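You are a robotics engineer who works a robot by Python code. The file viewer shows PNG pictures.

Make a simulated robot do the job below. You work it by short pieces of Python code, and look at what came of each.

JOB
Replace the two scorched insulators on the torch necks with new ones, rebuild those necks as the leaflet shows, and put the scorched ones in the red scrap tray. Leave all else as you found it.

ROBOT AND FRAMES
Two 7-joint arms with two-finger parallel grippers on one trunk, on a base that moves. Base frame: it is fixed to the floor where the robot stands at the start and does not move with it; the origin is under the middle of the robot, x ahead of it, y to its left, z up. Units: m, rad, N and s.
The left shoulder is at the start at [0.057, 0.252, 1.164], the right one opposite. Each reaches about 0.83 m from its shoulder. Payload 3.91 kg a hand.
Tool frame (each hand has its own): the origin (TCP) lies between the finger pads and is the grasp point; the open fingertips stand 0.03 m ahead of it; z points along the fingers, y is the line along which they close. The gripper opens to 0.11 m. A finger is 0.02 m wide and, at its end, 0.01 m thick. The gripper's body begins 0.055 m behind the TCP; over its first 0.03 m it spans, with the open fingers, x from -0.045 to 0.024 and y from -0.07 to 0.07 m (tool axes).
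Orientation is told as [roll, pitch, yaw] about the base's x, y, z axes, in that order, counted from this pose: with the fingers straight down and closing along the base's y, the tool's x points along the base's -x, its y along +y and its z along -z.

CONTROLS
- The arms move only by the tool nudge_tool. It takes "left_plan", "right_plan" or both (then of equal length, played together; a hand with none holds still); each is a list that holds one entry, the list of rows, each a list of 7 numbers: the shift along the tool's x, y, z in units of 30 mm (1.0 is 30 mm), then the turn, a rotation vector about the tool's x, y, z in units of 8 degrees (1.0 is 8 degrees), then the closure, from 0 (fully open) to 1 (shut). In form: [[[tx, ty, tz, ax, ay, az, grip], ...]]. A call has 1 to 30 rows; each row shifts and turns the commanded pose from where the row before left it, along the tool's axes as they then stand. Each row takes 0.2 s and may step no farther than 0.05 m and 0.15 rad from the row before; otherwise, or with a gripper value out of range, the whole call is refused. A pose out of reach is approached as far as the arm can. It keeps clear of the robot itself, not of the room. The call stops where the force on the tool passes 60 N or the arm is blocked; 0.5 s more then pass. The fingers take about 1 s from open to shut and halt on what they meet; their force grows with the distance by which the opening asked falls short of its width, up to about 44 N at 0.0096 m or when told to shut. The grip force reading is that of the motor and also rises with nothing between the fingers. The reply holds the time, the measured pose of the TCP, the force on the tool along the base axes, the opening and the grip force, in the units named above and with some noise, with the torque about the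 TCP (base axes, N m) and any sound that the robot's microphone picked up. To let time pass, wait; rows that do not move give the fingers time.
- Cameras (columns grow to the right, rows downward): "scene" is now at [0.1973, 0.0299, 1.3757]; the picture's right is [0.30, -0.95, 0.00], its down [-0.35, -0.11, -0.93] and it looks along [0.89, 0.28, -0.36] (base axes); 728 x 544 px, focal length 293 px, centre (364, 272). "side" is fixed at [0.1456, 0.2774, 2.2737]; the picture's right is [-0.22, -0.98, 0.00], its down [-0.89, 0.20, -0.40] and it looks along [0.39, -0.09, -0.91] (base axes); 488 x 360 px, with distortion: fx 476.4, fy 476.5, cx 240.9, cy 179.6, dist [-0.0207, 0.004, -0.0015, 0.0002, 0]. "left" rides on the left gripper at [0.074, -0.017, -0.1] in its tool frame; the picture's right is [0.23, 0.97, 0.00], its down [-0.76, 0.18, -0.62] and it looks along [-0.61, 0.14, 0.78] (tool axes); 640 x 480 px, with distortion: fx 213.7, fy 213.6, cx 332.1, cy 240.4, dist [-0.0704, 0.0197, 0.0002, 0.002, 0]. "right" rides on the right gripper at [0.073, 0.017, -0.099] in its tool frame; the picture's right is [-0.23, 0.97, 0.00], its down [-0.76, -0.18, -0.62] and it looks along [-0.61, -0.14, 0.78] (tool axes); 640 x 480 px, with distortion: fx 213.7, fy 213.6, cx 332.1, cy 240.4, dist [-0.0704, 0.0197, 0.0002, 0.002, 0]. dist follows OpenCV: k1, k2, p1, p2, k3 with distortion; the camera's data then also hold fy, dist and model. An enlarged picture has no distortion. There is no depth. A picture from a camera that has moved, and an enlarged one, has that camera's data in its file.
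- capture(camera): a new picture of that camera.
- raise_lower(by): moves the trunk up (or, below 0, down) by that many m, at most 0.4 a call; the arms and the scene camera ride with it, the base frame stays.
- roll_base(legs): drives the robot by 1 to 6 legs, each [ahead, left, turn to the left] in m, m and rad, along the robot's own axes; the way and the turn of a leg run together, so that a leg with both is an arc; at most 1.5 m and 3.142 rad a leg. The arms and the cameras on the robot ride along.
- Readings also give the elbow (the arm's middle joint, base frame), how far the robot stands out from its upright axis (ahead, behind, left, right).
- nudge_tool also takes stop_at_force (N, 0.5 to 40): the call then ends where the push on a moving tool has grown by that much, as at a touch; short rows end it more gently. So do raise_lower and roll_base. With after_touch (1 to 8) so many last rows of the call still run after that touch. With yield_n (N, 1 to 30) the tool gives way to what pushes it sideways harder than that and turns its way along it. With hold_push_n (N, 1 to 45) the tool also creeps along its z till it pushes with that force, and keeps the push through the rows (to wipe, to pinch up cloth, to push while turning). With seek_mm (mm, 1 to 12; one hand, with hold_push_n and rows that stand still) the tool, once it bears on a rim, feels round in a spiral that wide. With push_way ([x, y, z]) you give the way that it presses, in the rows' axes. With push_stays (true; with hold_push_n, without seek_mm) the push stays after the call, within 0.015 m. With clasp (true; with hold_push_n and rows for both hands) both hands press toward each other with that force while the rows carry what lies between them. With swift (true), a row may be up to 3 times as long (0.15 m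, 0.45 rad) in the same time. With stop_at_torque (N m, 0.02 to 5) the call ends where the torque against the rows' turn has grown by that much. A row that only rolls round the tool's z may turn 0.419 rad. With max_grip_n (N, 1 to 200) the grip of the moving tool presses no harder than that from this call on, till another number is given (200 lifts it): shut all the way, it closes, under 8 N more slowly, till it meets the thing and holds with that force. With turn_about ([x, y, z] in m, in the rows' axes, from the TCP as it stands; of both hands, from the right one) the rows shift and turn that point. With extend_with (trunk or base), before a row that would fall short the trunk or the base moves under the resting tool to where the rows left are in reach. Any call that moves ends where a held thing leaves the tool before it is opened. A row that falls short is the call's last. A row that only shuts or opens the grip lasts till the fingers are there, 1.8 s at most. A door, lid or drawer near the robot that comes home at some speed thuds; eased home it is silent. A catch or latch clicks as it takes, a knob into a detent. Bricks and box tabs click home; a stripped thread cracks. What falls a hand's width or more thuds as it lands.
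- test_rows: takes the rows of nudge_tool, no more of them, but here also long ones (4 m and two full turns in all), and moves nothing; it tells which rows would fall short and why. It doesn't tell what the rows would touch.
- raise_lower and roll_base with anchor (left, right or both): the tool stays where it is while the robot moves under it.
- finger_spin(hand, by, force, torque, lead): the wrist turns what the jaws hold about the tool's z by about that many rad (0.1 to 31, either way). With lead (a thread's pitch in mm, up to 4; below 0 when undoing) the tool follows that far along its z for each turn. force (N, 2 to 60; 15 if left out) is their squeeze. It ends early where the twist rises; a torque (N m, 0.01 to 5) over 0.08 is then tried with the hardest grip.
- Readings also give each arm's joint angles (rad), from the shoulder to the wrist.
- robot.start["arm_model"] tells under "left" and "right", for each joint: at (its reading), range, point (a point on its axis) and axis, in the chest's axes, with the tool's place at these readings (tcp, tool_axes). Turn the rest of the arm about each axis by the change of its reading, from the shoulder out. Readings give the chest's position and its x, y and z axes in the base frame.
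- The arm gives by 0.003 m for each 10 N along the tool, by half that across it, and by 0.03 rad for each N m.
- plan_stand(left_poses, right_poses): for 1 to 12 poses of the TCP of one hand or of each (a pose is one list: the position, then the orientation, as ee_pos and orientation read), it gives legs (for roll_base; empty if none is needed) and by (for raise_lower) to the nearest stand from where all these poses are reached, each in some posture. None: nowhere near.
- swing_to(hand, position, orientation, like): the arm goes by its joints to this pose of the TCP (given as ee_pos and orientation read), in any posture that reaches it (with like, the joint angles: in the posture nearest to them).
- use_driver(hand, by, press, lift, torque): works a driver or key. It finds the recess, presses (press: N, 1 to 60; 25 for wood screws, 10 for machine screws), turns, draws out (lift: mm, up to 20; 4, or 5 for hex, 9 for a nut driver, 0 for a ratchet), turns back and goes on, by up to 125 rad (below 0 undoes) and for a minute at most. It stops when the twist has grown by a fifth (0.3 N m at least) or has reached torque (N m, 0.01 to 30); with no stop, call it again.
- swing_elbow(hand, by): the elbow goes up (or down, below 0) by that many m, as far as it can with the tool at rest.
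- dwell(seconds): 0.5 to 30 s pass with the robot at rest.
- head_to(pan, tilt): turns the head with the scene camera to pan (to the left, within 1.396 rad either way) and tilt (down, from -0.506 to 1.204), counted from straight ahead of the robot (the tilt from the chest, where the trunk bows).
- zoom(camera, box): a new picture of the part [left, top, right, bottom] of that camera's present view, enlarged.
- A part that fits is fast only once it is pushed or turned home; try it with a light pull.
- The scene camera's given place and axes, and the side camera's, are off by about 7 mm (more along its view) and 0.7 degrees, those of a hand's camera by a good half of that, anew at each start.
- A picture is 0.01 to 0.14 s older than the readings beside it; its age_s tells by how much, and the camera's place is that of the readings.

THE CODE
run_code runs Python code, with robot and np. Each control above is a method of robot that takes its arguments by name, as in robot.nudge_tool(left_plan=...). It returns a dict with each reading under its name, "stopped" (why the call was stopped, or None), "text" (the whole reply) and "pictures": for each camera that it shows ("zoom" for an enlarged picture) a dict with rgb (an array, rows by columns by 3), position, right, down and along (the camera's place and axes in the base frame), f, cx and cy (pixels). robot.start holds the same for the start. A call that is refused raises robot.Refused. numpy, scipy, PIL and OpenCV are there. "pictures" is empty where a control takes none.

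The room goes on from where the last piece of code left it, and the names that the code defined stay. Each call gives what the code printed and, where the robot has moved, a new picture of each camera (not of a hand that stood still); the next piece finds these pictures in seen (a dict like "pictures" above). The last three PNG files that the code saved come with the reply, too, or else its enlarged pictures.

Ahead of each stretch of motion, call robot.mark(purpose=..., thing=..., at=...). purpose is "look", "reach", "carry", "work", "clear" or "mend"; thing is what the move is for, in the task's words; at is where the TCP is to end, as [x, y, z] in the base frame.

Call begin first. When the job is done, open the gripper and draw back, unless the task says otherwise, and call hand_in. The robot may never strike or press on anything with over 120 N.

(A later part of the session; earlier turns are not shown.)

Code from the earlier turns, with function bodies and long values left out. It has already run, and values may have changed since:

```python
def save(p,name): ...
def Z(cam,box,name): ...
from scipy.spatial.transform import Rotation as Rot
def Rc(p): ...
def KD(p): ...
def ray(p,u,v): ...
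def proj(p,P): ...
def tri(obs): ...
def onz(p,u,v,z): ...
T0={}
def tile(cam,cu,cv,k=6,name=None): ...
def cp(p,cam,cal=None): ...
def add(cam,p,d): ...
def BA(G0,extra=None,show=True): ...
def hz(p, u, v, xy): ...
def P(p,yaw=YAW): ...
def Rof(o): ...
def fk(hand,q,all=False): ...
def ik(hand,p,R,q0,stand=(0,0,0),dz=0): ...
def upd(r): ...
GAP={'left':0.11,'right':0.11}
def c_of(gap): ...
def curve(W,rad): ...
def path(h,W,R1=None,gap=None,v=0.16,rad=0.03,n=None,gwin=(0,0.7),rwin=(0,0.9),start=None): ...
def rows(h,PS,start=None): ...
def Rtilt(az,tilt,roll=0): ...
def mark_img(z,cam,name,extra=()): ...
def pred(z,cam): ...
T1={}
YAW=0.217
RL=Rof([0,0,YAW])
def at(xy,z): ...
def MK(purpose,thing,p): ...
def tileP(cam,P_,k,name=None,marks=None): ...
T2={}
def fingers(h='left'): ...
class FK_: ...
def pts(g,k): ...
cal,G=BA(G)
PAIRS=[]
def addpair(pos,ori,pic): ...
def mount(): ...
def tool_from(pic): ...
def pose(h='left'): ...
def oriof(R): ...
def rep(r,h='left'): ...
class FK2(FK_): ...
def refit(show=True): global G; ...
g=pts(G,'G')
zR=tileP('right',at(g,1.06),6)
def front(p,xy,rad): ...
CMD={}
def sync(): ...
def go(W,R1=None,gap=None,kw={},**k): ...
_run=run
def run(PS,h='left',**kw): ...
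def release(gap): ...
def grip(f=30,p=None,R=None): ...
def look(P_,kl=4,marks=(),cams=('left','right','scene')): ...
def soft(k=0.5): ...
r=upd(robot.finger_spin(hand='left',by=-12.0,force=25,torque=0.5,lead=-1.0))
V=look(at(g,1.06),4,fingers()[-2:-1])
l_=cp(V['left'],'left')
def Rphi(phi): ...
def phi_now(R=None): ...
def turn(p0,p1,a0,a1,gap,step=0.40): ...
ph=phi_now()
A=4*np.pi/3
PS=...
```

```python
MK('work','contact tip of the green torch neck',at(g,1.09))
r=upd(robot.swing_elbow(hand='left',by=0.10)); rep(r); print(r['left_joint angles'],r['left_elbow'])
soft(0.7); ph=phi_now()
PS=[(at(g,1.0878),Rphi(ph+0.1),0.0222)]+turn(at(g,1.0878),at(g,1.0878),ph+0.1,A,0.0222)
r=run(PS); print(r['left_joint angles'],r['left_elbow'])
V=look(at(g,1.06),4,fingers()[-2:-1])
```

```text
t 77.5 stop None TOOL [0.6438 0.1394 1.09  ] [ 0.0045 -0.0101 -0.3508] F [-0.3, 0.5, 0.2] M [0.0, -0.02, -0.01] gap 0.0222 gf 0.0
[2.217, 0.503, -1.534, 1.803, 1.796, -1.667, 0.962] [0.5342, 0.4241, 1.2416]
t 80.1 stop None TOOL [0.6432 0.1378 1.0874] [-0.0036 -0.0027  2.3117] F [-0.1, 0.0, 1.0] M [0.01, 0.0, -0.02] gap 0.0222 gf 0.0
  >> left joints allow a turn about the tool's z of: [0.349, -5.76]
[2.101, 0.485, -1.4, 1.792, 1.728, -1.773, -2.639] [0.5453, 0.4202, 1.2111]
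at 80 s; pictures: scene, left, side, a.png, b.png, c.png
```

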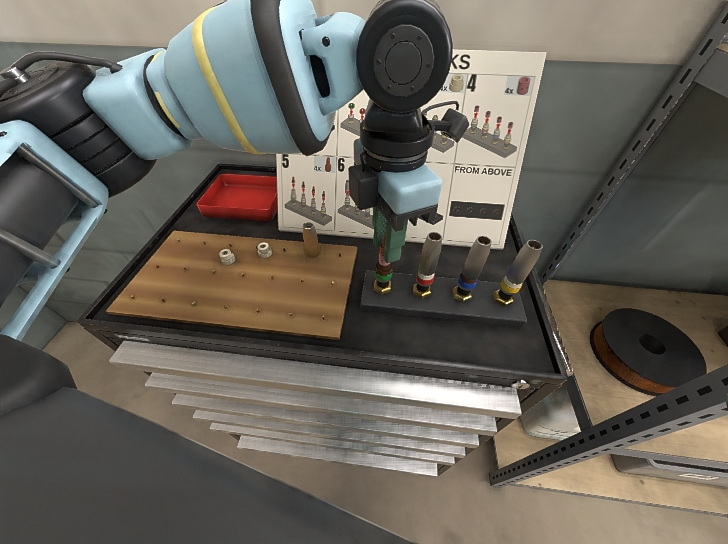

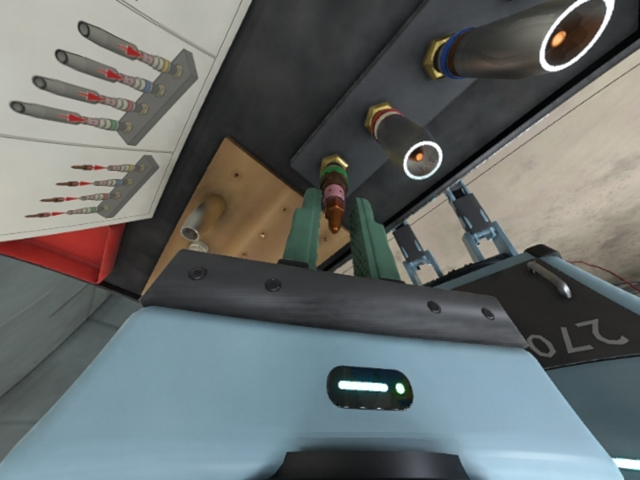

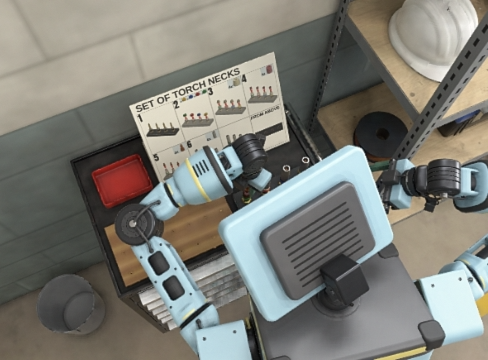

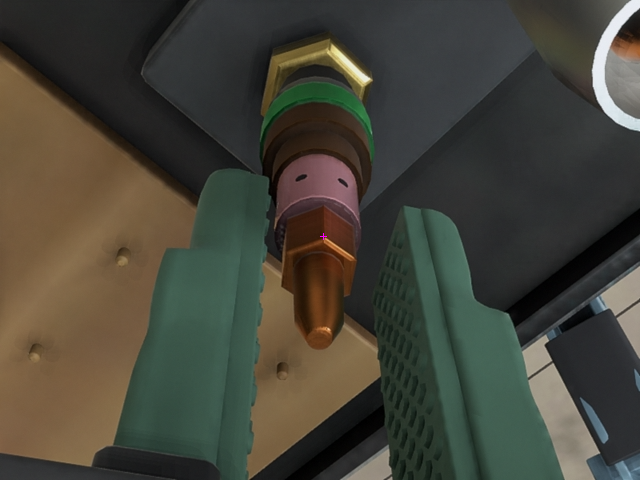

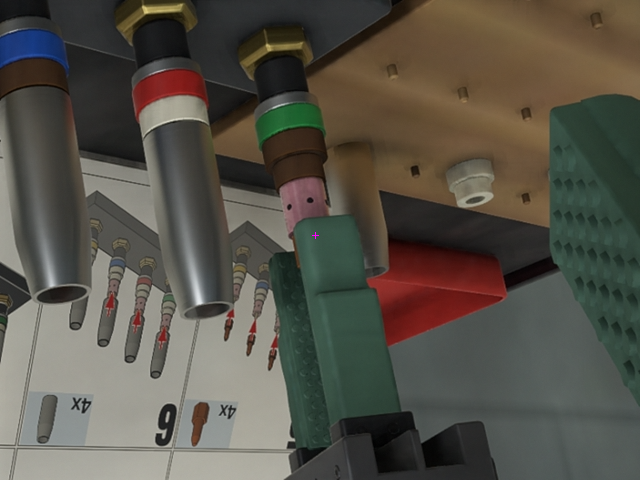

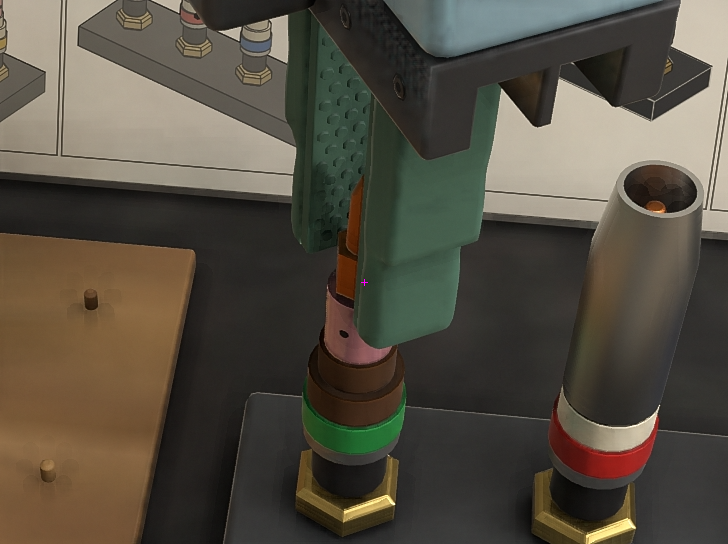

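```python
zb_R=tileP('left',pts(G,'R'),5,'a.png'); print(pred(zb_R,'left')); zb_tip=V['left']; print(pred(zb_tip,'left'))
def still(n,gap=None): return [(CMD['p'],CMD['R'],GAP['left'] if gap is None else gap)]*n
z0=1.0882
PS=[(at(g,z0),Rphi(A),0.0222),(at(g,z0),Rphi(A),0.0)]+turn(at(g,z0),at(g,z0+0.0007),A,0,0.0)+[(at(g,z0+0.0022),RL,0.0)]*3
r=run(PS,max_grip_n=25); print(r['left_joint angles'],r['left_elbow'],r.get('left_mean force'))
V=look(at(g,1.06),5,[],cams=('left','scene'))
save(zb_R,'c.png')
```

```text
{'R': (310.5, 247.5)}
{(0, 0): (282.0, 369.3), (0, 1): (120.7, 254.7), (1, 0): (190.0, 448.7), (1, 1): (33.1, 351.7), 'G': (322.2, 350.3)}
t 83.9 stop None TOOL [0.6428 0.1386 1.0881] [0.0049 0.0041 0.2243] F [-1.5, 2.3, -2.9] M [-0.02, -0.03, 0.0] gap 0.0128 gf 24.8
  >> left joints allow a turn about the tool's z of: [4.538, -1.571]
[2.332, 0.494, -1.688, 1.794, 1.89, -1.56, 1.503] [0.5287, 0.4251, 1.273] [-1.17, 2.15, -1.76]
at 84 s; pictures: scene, left, side, a.png, b.png, c.png
```

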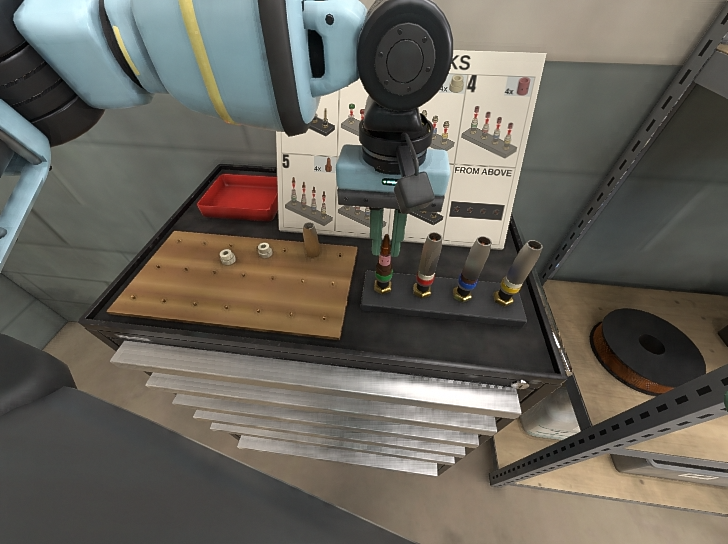

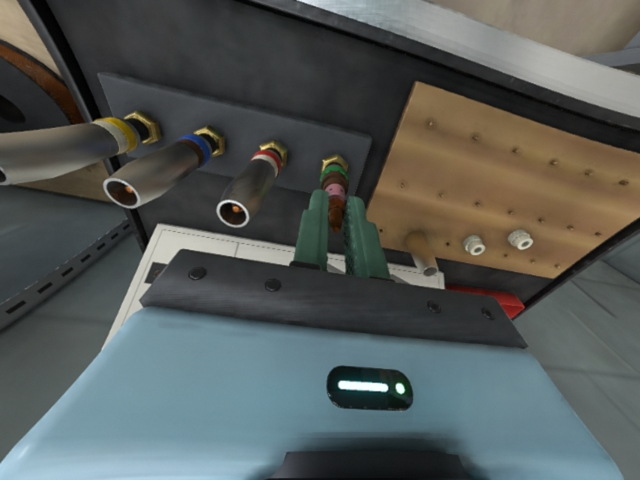

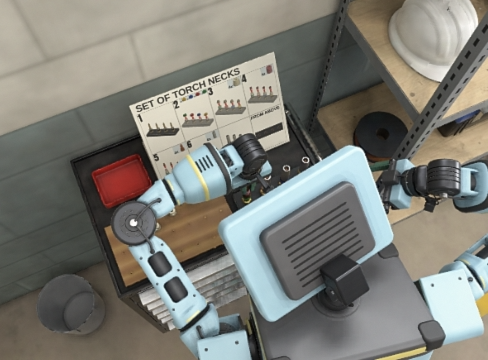

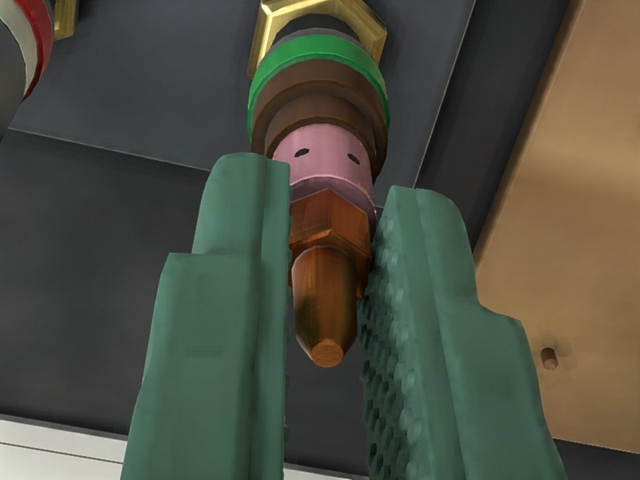

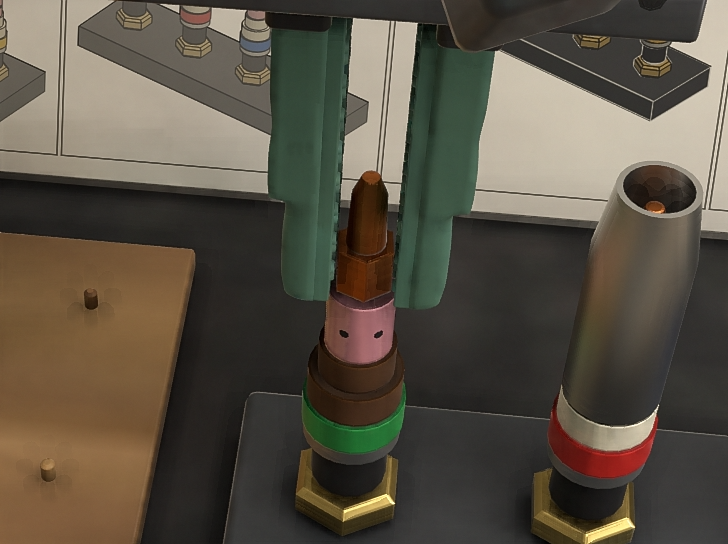

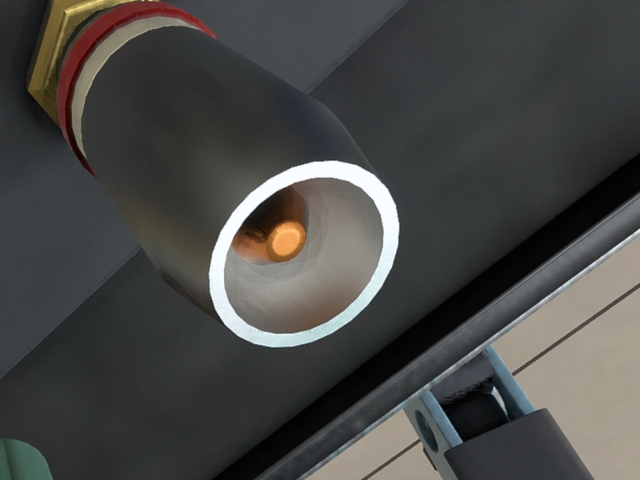

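```python
def undo_stroke(xy,z0,f=25,pull=0.0022,A=4*np.pi/3,a0=0.0):
    PS=[(CMD['p'],CMD['R'],0.0215)]+turn(CMD['p'],at(xy,z0),a0,A,0.0215)+[(at(xy,z0),Rphi(A),0.0)]+turn(at(xy,z0),at(xy,z0+A/2/np.pi*0.001),A,0,0.0)+[(at(xy,z0+A/2/np.pi*0.001+pull),RL,0.0)]*3
    r=run(PS,max_grip_n=f); print('  mean',r.get('left_mean force'),r['left_elbow']); return r
def tiptop(xy,name='b.png'):
    z=tileP('scene',at(xy,1.06),6,name); return z
z0=1.0887
for i in range(3):
    r=undo_stroke(g,z0); z0+=0.00067
    if r['stopped'] or r['left_mean force'][2]>-1.2: break
V=look(at(g,1.06),5,[],cams=('left','scene'))
```

```text
t 91.1 stop None TOOL [0.6427 0.1391 1.0889] [0.0027 0.0046 0.2228] F [-4.2, 1.5, -2.1] M [0.0, 0.01, -0.03] gap 0.012 gf 23.9
  >> left joints allow a turn about the tool's z of: [4.538, -1.571]
  mean [-3.24, 2.3, -2.13] [0.5296, 0.4265, 1.2687]
t 98.7 stop None TOOL [0.6438 0.1395 1.0894] [0.0053 0.0032 0.2259] F [-0.5, 2.0, -5.7] M [0.01, 0.0, 0.01] gap 0.0124 gf 25.5
  >> left joints allow a turn about the tool's z of: [4.538, -1.571]
  mean [-0.98, 3.04, -5.2] [0.5283, 0.4221, 1.2726]
t 106.3 stop None TOOL [0.6433 0.1379 1.0927] [ 0.0036 -0.003   0.2229] F [1.8, 2.0, -0.9] M [0.1, -0.03, 0.01] gap 0.0128 gf 25.2
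  >> left joints allow a turn about the tool's z of: [4.538, -1.571]
  mean [0.56, 2.46, -1.21] [0.5275, 0.4226, 1.2669]
at 106 s; pictures: scene, left, side, a.png, b.png
```

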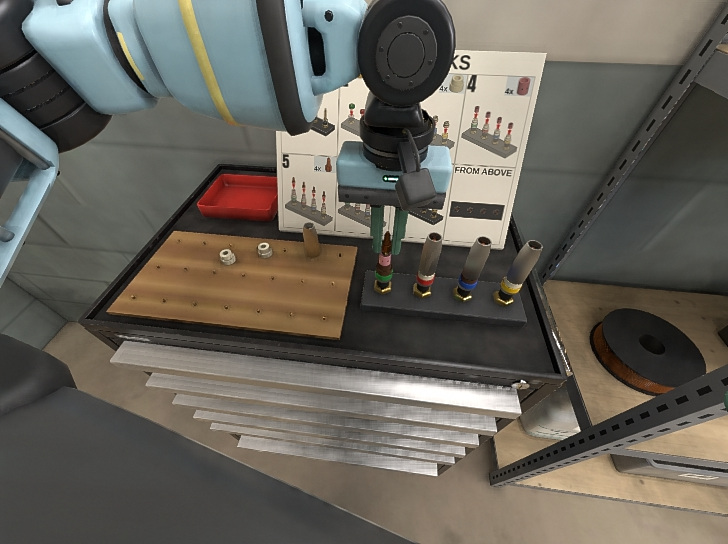

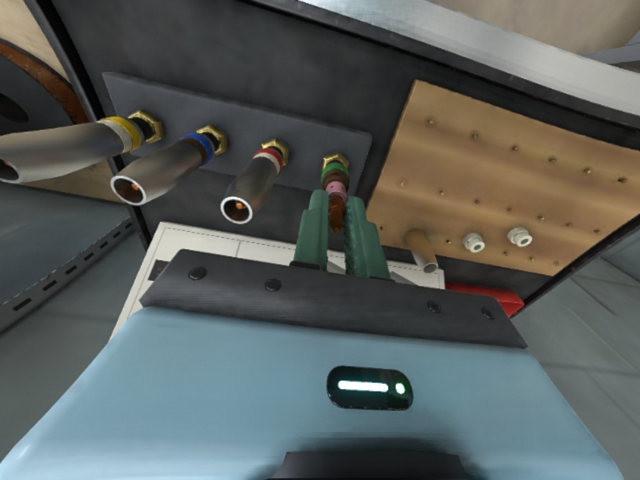

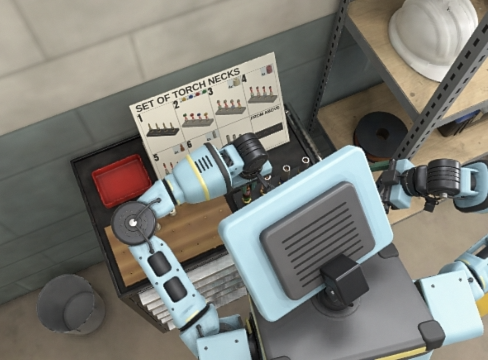

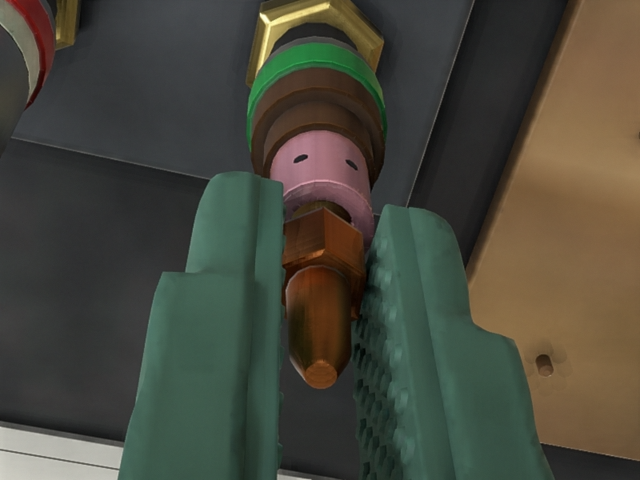

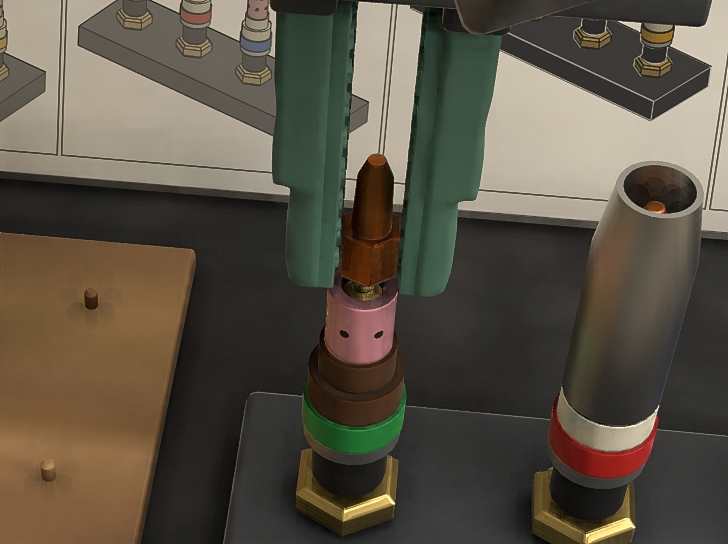

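```python
p,R=pose(); print('stem in tool',R.T@(at(g,1.0625)-p))
pgT=pts(G,(1,0)); print(pgT)
MK('carry','contact tip of the green torch neck',at(pgT,0.998))
r=go([at(g,1.128),at(pgT,1.10),at(pgT,1.010)],RL,rad=[0.015,0.05],v=0.15); print(r['left_elbow'])
V=look(at(pgT,0.98),5,[pgT]+fingers()[-2:-1],cams=('left','scene'))
zS=tileP('scene',at(g,1.05),6,'c.png')
```

```text
stem in tool [-0.0003  0.0003  0.0302]
[0.5582 0.2528 0.9724]
t 109.0 stop None TOOL [0.5573 0.2529 1.0075] [ 0.0016 -0.0022  0.2186] F [0.5, 0.3, -0.2] M [-0.02, -0.01, -0.02] gap 0.0128 gf 25.7
  >> left joints allow a turn about the tool's z of: [4.538, -1.396]
[0.4521, 0.5429, 1.2201]
at 109 s; pictures: scene, left, side, a.png, b.png, c.png
```

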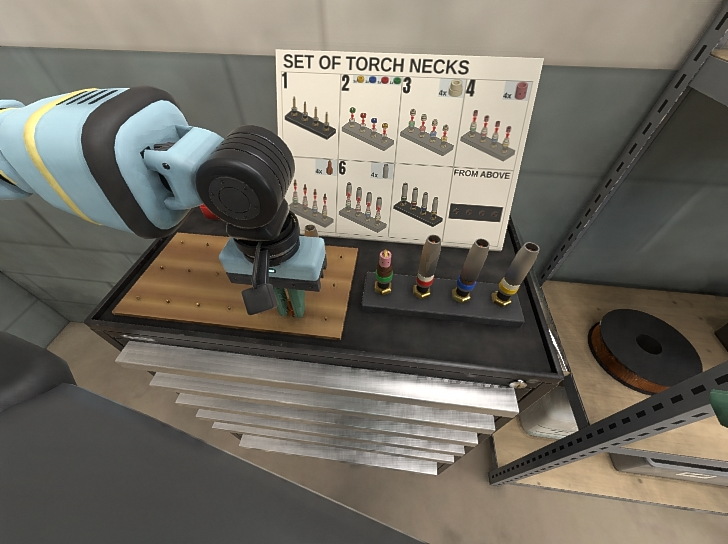

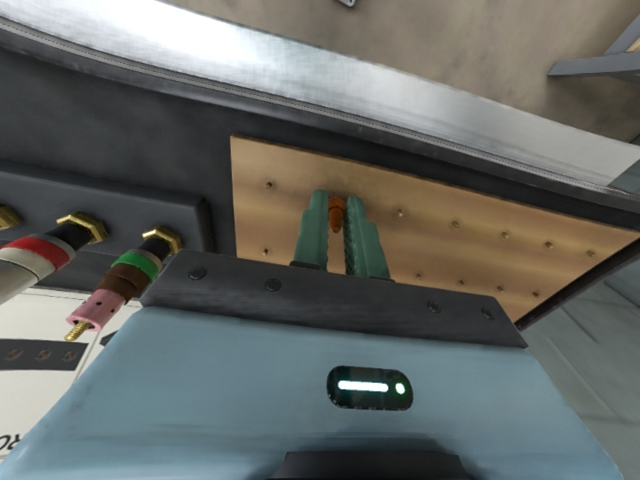

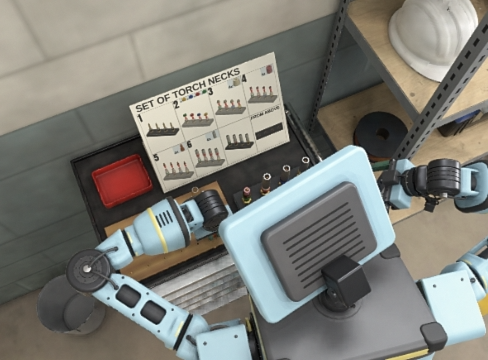

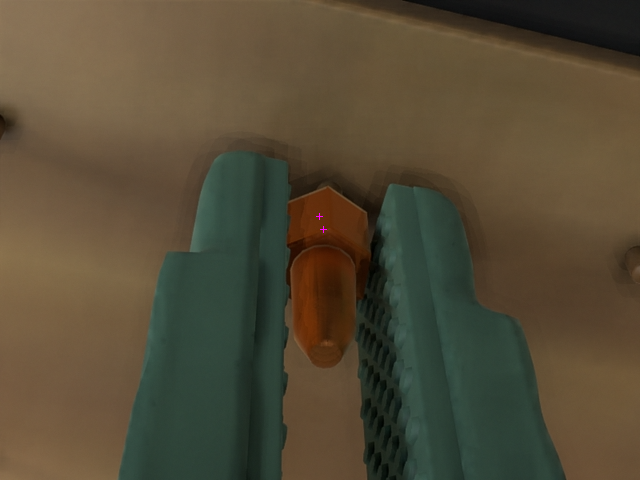

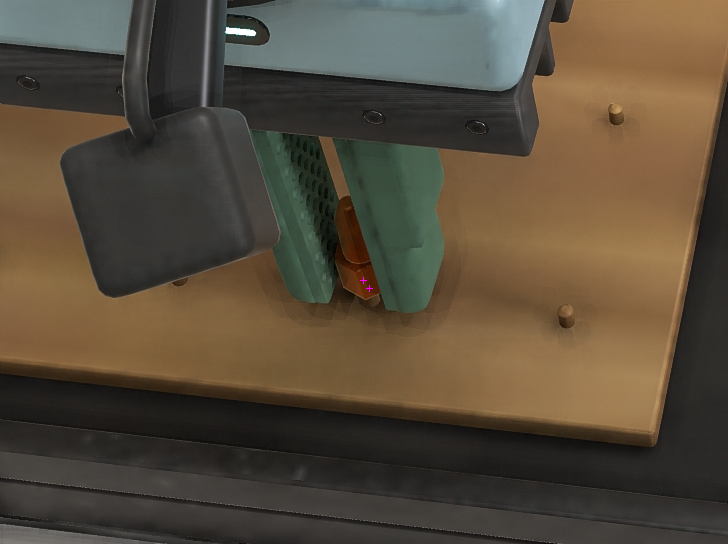

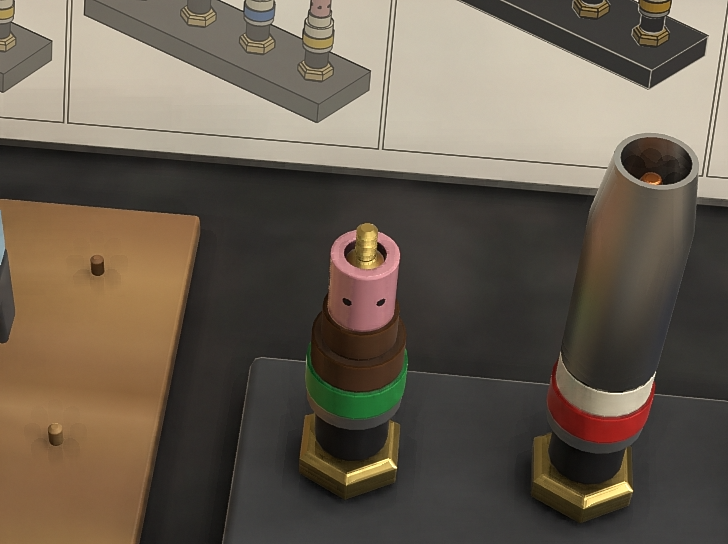

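```python
soft(0.7)
def down(xy,zs,f=3,R=None,**kw):
    R=RL if R is None else R
    line=at(xy,0)
    r=_run([(at(xy,z_),R,GAP['left']) for z_ in zs],stop_at_force=f,**kw)
    if r['stopped']:
        p,_=pose(); CMD['p']=at(xy,p[2]); CMD['R']=R
    return r
r=down(pgT,[1.006,1.004,1.002,1.0005,0.999,0.9975,0.996,0.995])
V=look(at(pgT,0.975),5,[],cams=('left','scene'))
```

```text
t 111.2 stop stopped in row 8 (left hand): the force on the tool changed by as much as was asked; the commanded pose now lies on the row's line, as far along as the tool got TOOL [0.5566 0.2536 0.9977] [-0.0003  0.0027  0.2189] F [-1.1, -0.7, -0.1] M [0.0, 0.1, -0.02] gap 0.0128 gf 25.5
  >> left joints allow a turn about the tool's z of: [4.538, -1.396]
  >> stopped in row 8 (left hand): the force on the tool changed by as much as was asked; the commanded pose now lies on the row's line, as far along as the tool got
at 111 s; pictures: scene, left, side, a.png, b.png
```

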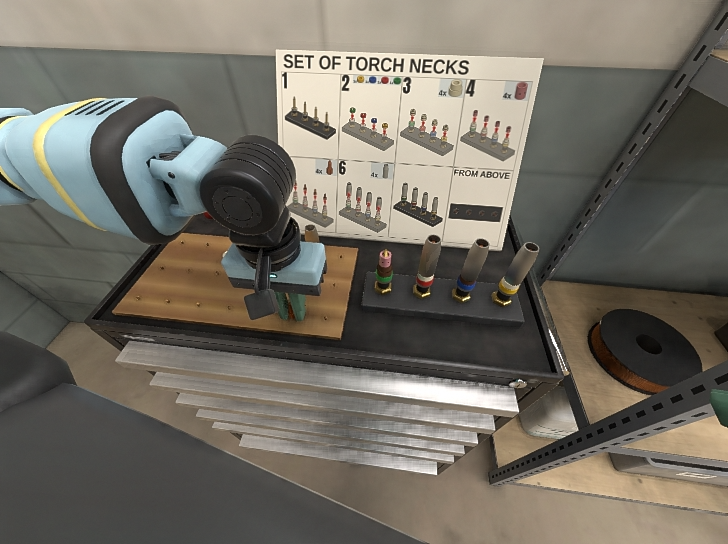

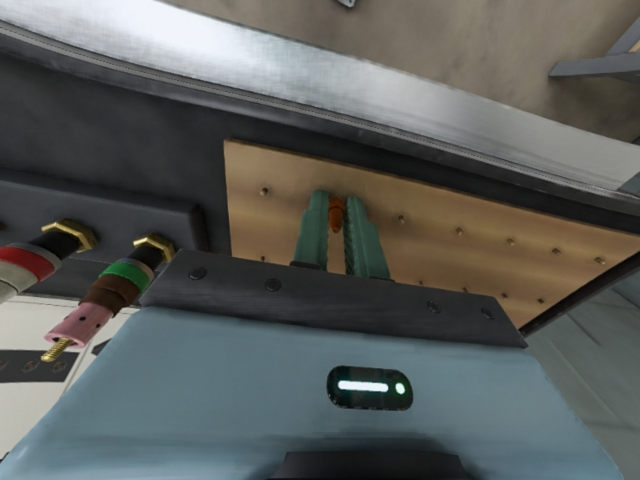

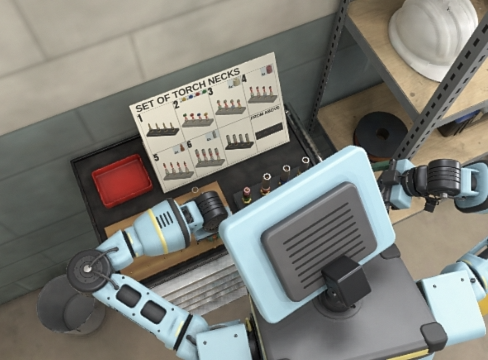

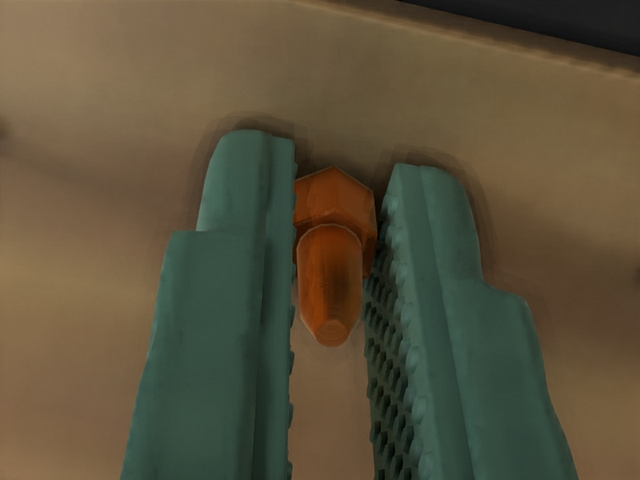

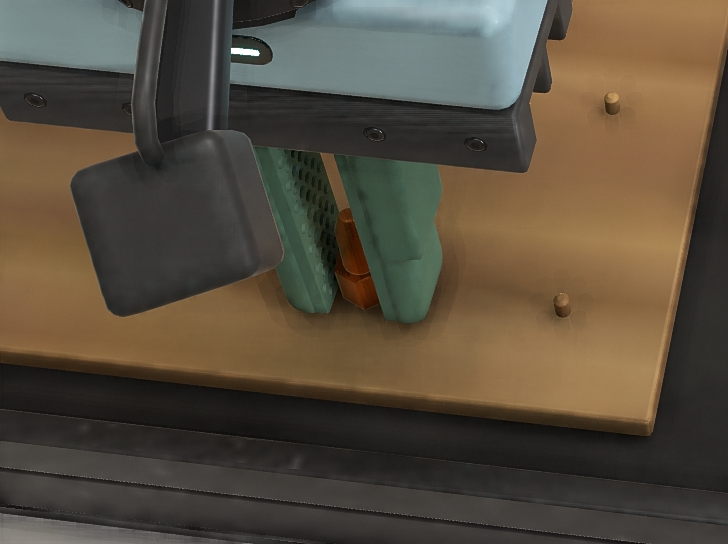

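```python
MK('clear','contact tip of the green torch neck',at(pgT,1.04))
r=release(0.026)
MK('reach','gas diffuser of the green torch neck',at(g,1.0725))
r=go([at(pgT,1.11),at(g,1.125),at(g,1.0735)],RL,gap=0.028,rad=[0.06,0.025],v=0.16)
p,R=pose(); print(R.T@(at(g,1.045)-p))
V=look(at(g,1.045),5,fingers()[-2:-1],cams=('left','right'))
zT=tileP('scene',at(pgT,0.98),6,'c.png',[at(pgT,0.968),at(pgT,0.998)])
```

```text
t 111.8 stop None TOOL [0.5597 0.2529 0.9996] [0.0028 0.0019 0.2189] F [0.5, 0.3, 0.2] M [-0.01, 0.01, -0.02] gap 0.0258 gf 0.0
  >> left joints allow a turn about the tool's z of: [4.538, -1.396]
t 114.7 stop None TOOL [0.6454 0.1352 1.0756] [-0.     -0.0003  0.2172] F [-0.3, -0.3, -1.3] M [0.0, 0.04, 0.04] gap 0.0279 gf 0.1
  >> left joints allow a turn about the tool's z of: [4.538, -1.571]
[0.001  0.0035 0.0306]
at 115 s; pictures: scene, left, side, a.png, b.png, c.png
```

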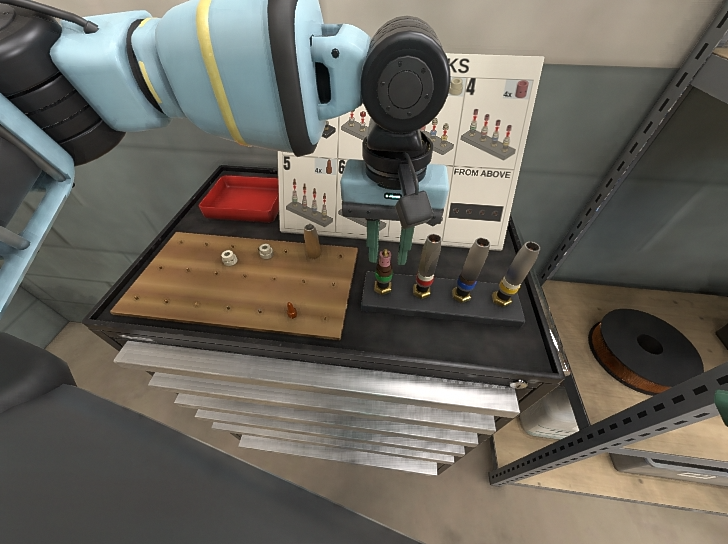

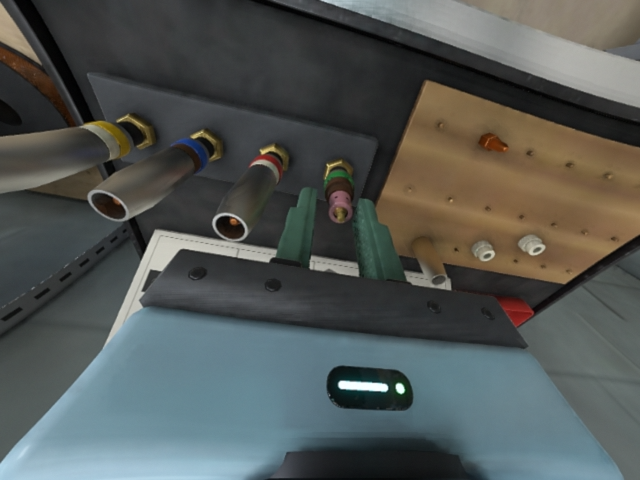

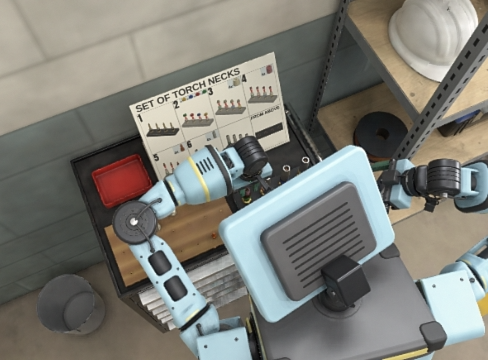

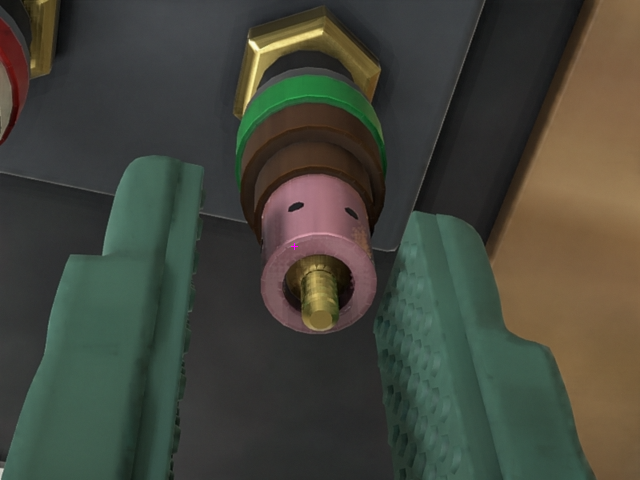

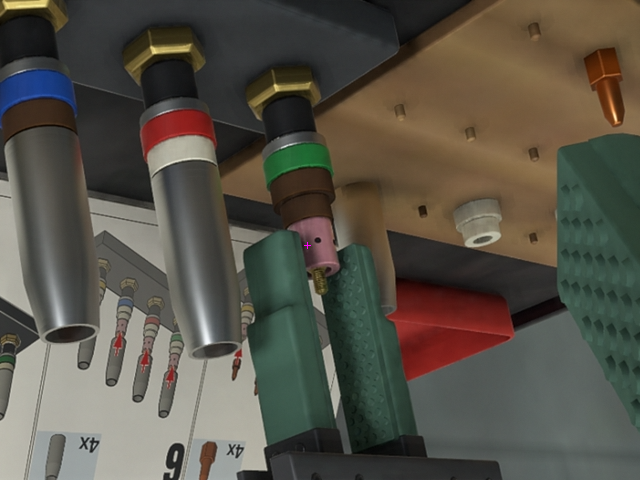

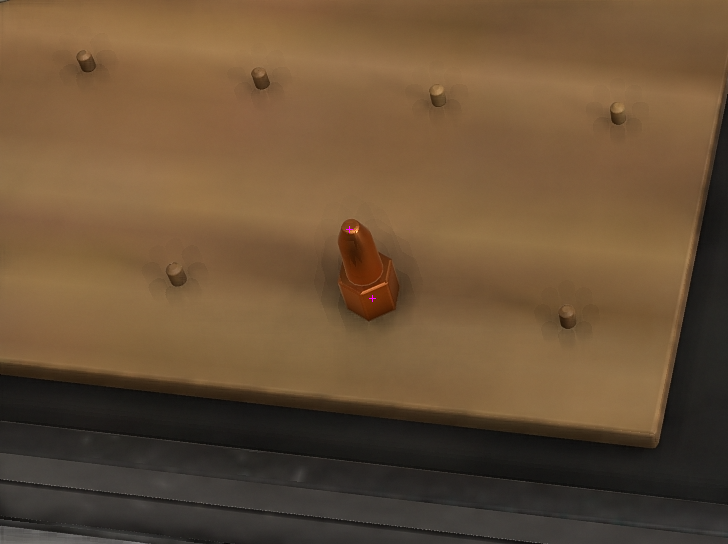

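```python
for z_ in (T1['r'],T2['r'],zR,V['right']): print(np.array(z_['position']),np.array(z_['along']))
for z_ in (T1['sc_n'],T2['s'],zS,zT): print(np.array(z_['position']),np.array(z_['along']))
print(r['text'])
t,Rm=mount(); E=np.array([-Rm.T@a for a,b in PAIRS]); print(E.mean(0),E.std(0),len(E))
print(pose()[0])
```

```text
[ 0.4557 -0.2503  1.2104] [ 0.6039  0.7692 -0.2088]
[ 0.4557 -0.2503  1.2104] [ 0.6039  0.7693 -0.2087]
[ 0.456  -0.2501  1.2098] [ 0.6049  0.7685 -0.2086]
[ 0.456  -0.2501  1.2098] [ 0.6048  0.7686 -0.2085]
[0.3644 0.069  1.3306] [ 0.6207  0.2277 -0.7502]
[0.3655 0.0689 1.3285] [ 0.6206  0.2278 -0.7503]
[0.3568 0.069  1.3455] [ 0.6206  0.2277 -0.7503]
[0.3581 0.0689 1.3431] [ 0.6206  0.2277 -0.7503]
time_s: 114.7
left_ee_pos: [0.6441, 0.1364, 1.0761]
left_orientation: [0.0, -0.001, 0.22]
left_wrist_force: [-0.3, -0.3, -1.3]
left_moment: [0.0, 0.04, 0.04]
left_finger_gap: 0.0279
left_grip_force: 0.1
left_joint angles: [2.248, 0.494, -1.644, 1.799, 1.822, -1.574, 1.515]
left_elbow: [0.5341, 0.4257, 1.2598]
right_ee_pos: [0.5285, -0.1554, 1.1818]
right_orientation: [-0.001, -0.697, 1.053]
right_wrist_force: [0.7, -0.4, 0.4]
right_moment: [0.01, 0.01, 0.0]
right_finger_gap: 0.1099
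right_grip_force: 0.1
right_joint angles: [2.103, 1.274, -1.08, 2.431, -1.197, 1.243, -2.93]
right_elbow: [0.3549, -0.5224, 1.2066]
left joints allow a turn about the tool's z of: [4.538, -1.571]
trunk travel left (down, up): [-0.437, 0.077]
robot x, y, heading: [0.1879, 0.0398, 0.001]
stands out: [0.508, 0.28, 0.445, 0.632]
chest position: [0.2192, 0.0403, 1.1819]
chest axes: [[0.9219, 0.0013, -0.3875], [-0.0014, 1.0, 0.0001], [0.3875, 0.0005, 0.9219]]
head pan, tilt: [0.351, 0.848]
[ 0.0738 -0.017  -0.0997] [0.0008 0.0008 0.0007] 23
[0.6454 0.1352 1.0756]
at 115 s; pictures: none, as the robot has not moved
```

```python
sync()
r=run([(at(g,1.0728),RL,0.028),(at(g,1.0728),RL,0.024)]); p,R=pose(); print(R.T@(at(g,1.045)-p))
if np.abs((R.T@(at(g,1.045)-p))[:2]).max()<0.0015:
    r=grip(f=12); p,R=pose(); print(R.T@(at(g,1.045)-p))
V=look(at(g,1.045),5,fingers()[-2:-1],cams=('left','right'))
```

```text
t 115.5 stop None TOOL [0.6425 0.1399 1.0726] [ 0.0007 -0.0007  0.2194] F [-0.5, -0.1, 0.7] M [-0.01, 0.01, 0.03] gap 0.024 gf 0.1
  >> left joints allow a turn about the tool's z of: [4.538, -1.571]
[-0.0008 -0.0018  0.0276]
at 115 s; pictures: scene, left, side, a.png, b.png
```

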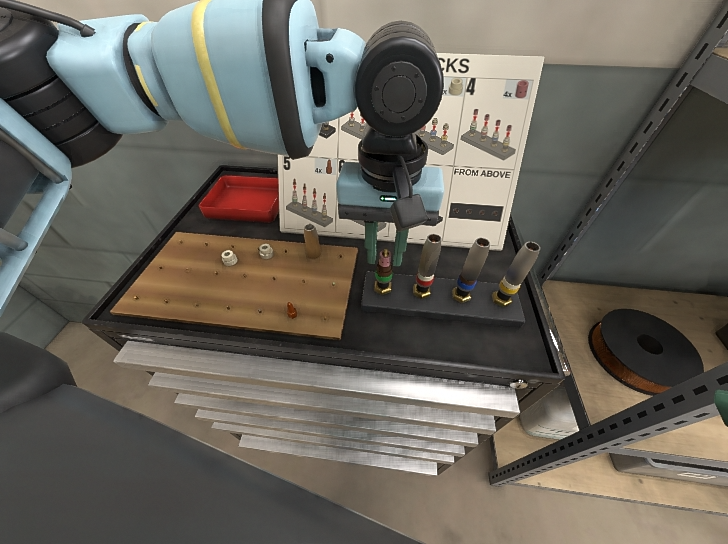

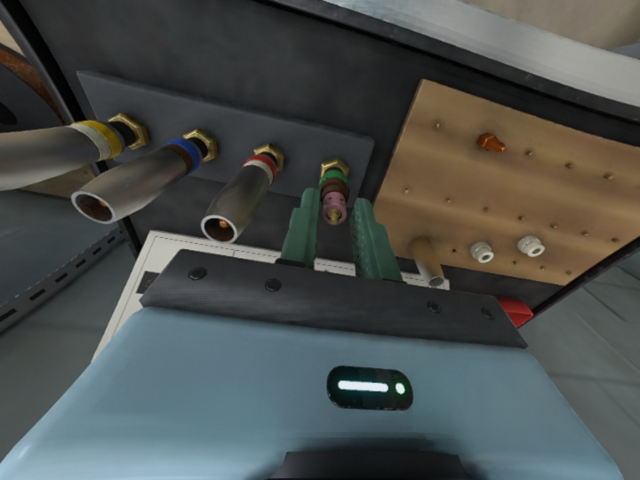

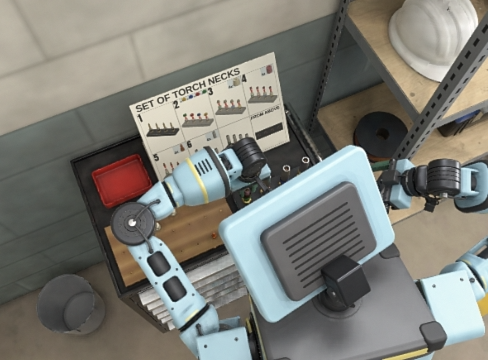

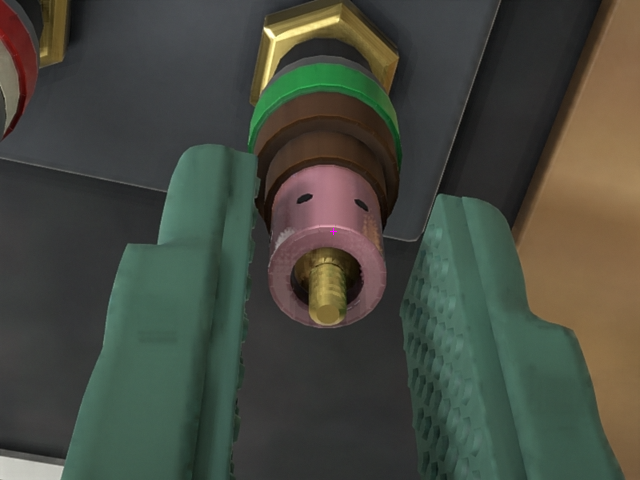

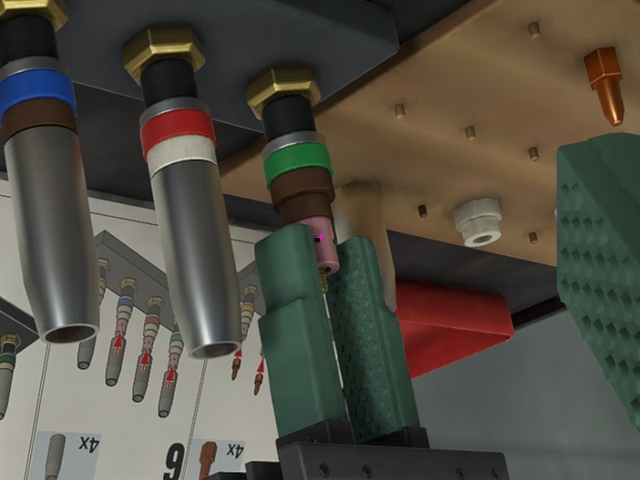

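```python
soft(0.9)
r=grip(f=12,p=at(g,1.0728),R=RL); p,R=pose(); DIF_OFF=R.T@(at(g,1.0375)-p); print(DIF_OFF)
pgD=pts(G,(1,1))
MK('carry','gas diffuser of the green torch neck',at(pgD,1.003))
r=go([at(g,1.135),at(pgD,1.11),at(pgD,1.016)],RL,rad=[0.025,0.05],v=0.13); soft(0.4)
V=look(at(pgD,0.985),5,[pgD]+fingers()[-2:-1],cams=('left','right'))
zS=tileP('scene',at(g,1.04),6,'c.png')
```

```text
t 116.5 stop None TOOL [0.6439 0.1383 1.0735] [-0.0013 -0.0013  0.2179] F [0.3, 0.8, -0.1] M [0.01, 0.0, -0.01] gap 0.0155 gf 11.6
  >> left joints allow a turn about the tool's z of: [4.538, -1.571]
[0.0003 0.0002 0.036 ]
t 120.0 stop None TOOL [0.6211 0.2671 1.0165] [-0.0004 -0.0008  0.2181] F [0.2, 1.1, 0.3] M [-0.03, -0.01, 0.0] gap 0.0153 gf 11.4
  >> left joints allow a turn about the tool's z of: [4.363, -1.571]
at 120 s; pictures: scene, left, side, a.png, b.png, c.png
```

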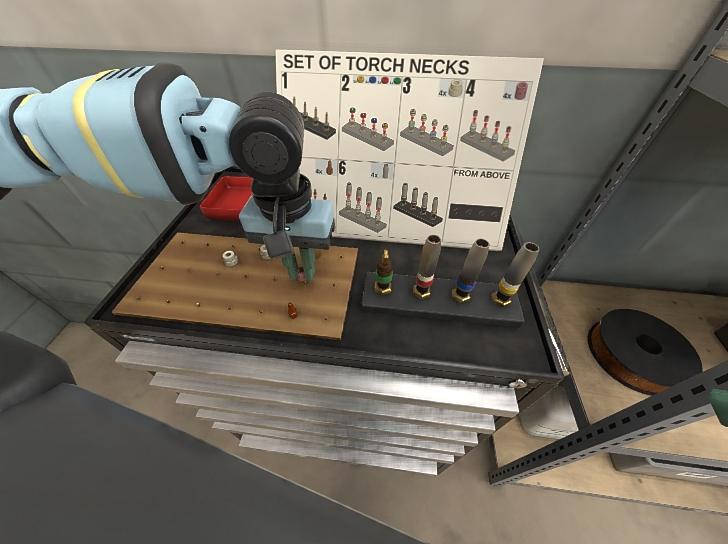

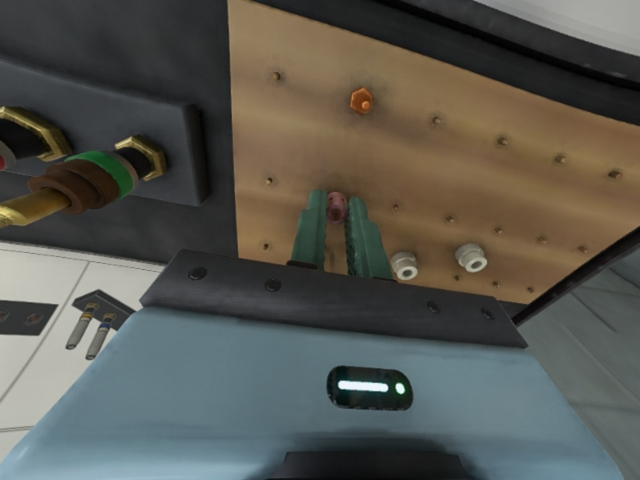

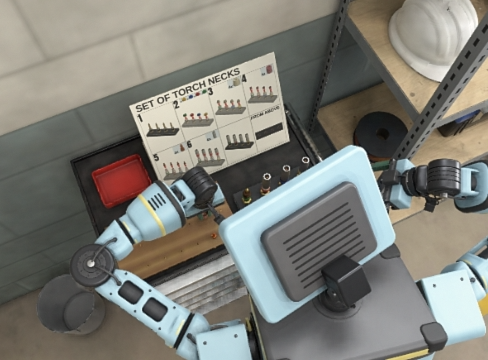

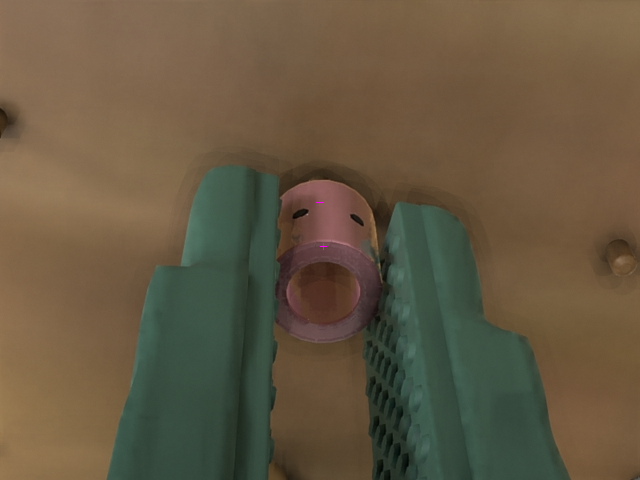

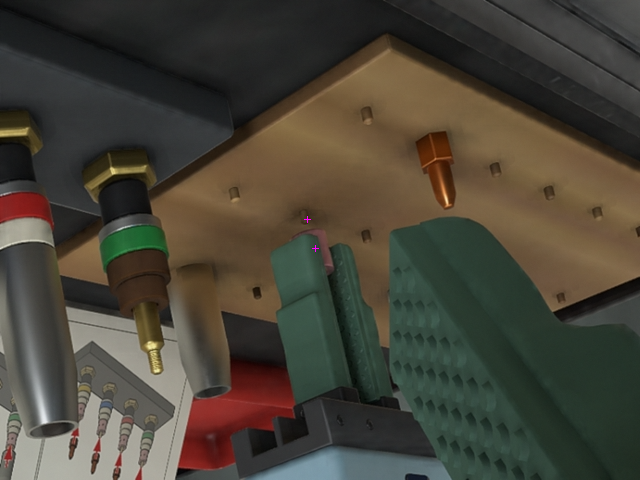

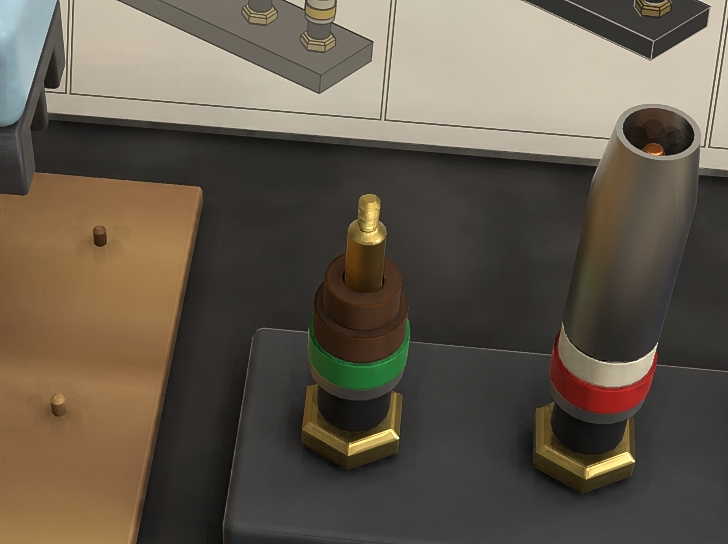

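```python
r=down(pgD,[1.012,1.008,1.006,1.0045,1.003,1.0015,1.000,0.9985]); DIFP=pose()
assert r['stopped'] and DIFP[0][2]<1.0065
MK('clear','gas diffuser of the green torch neck',at(pgD,1.04))
r=release(0.028); soft(0.4)
MK('reach','scorched insulator of the green torch neck',at(g,1.060))
r=go([at(pgD,1.115),at(g,1.125),at(g,1.066)],RL,gap=0.032,rad=[0.06,0.025],v=0.16); soft(0.4)
p,R=pose(); print(R.T@(at(g,1.033)-p))
V=look(at(g,1.035),5,fingers()[-2:-1],cams=('left','right'))
zt=tile('scene',238,198,6,'c.png'); sd=cp(T0['sd_t'],'side')
```

```text
t 121.8 stop stopped in row 7 (left hand): the force on the tool changed by as much as was asked; the commanded pose now lies on the row's line, as far along as the tool got TOOL [0.6223 0.2696 1.0038] [ 0.0009 -0.0004  0.2195] F [-0.8, 0.0, 0.1] M [0.01, 0.01, -0.01] gap 0.0153 gf 11.7
  >> left joints allow a turn about the tool's z of: [4.363, -1.571]
  >> stopped in row 7 (left hand): the force on the tool changed by as much as was asked; the commanded pose now lies on the row's line, as far along as the tool got
t 122.3 stop None TOOL [0.6222 0.2696 1.0038] [ 0.0008 -0.0004  0.2194] F [0.3, -0.1, -0.5] M [-0.02, 0.01, 0.0] gap 0.0282 gf 0.1
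  >> left joints allow a turn about the tool's z of: [4.363, -1.571]
t 125.0 stop None TOOL [0.6428 0.1389 1.0633] [0.0041 0.0008 0.2181] F [0.3, -1.2, -0.4] M [0.01, -0.04, 0.0] gap 0.0322 gf 0.0
  >> left joints allow a turn about the tool's z of: [4.538, -1.92]
[-0.0008 -0.0008  0.0303]
at 125 s; pictures: scene, left, side, a.png, b.png, c.png
```

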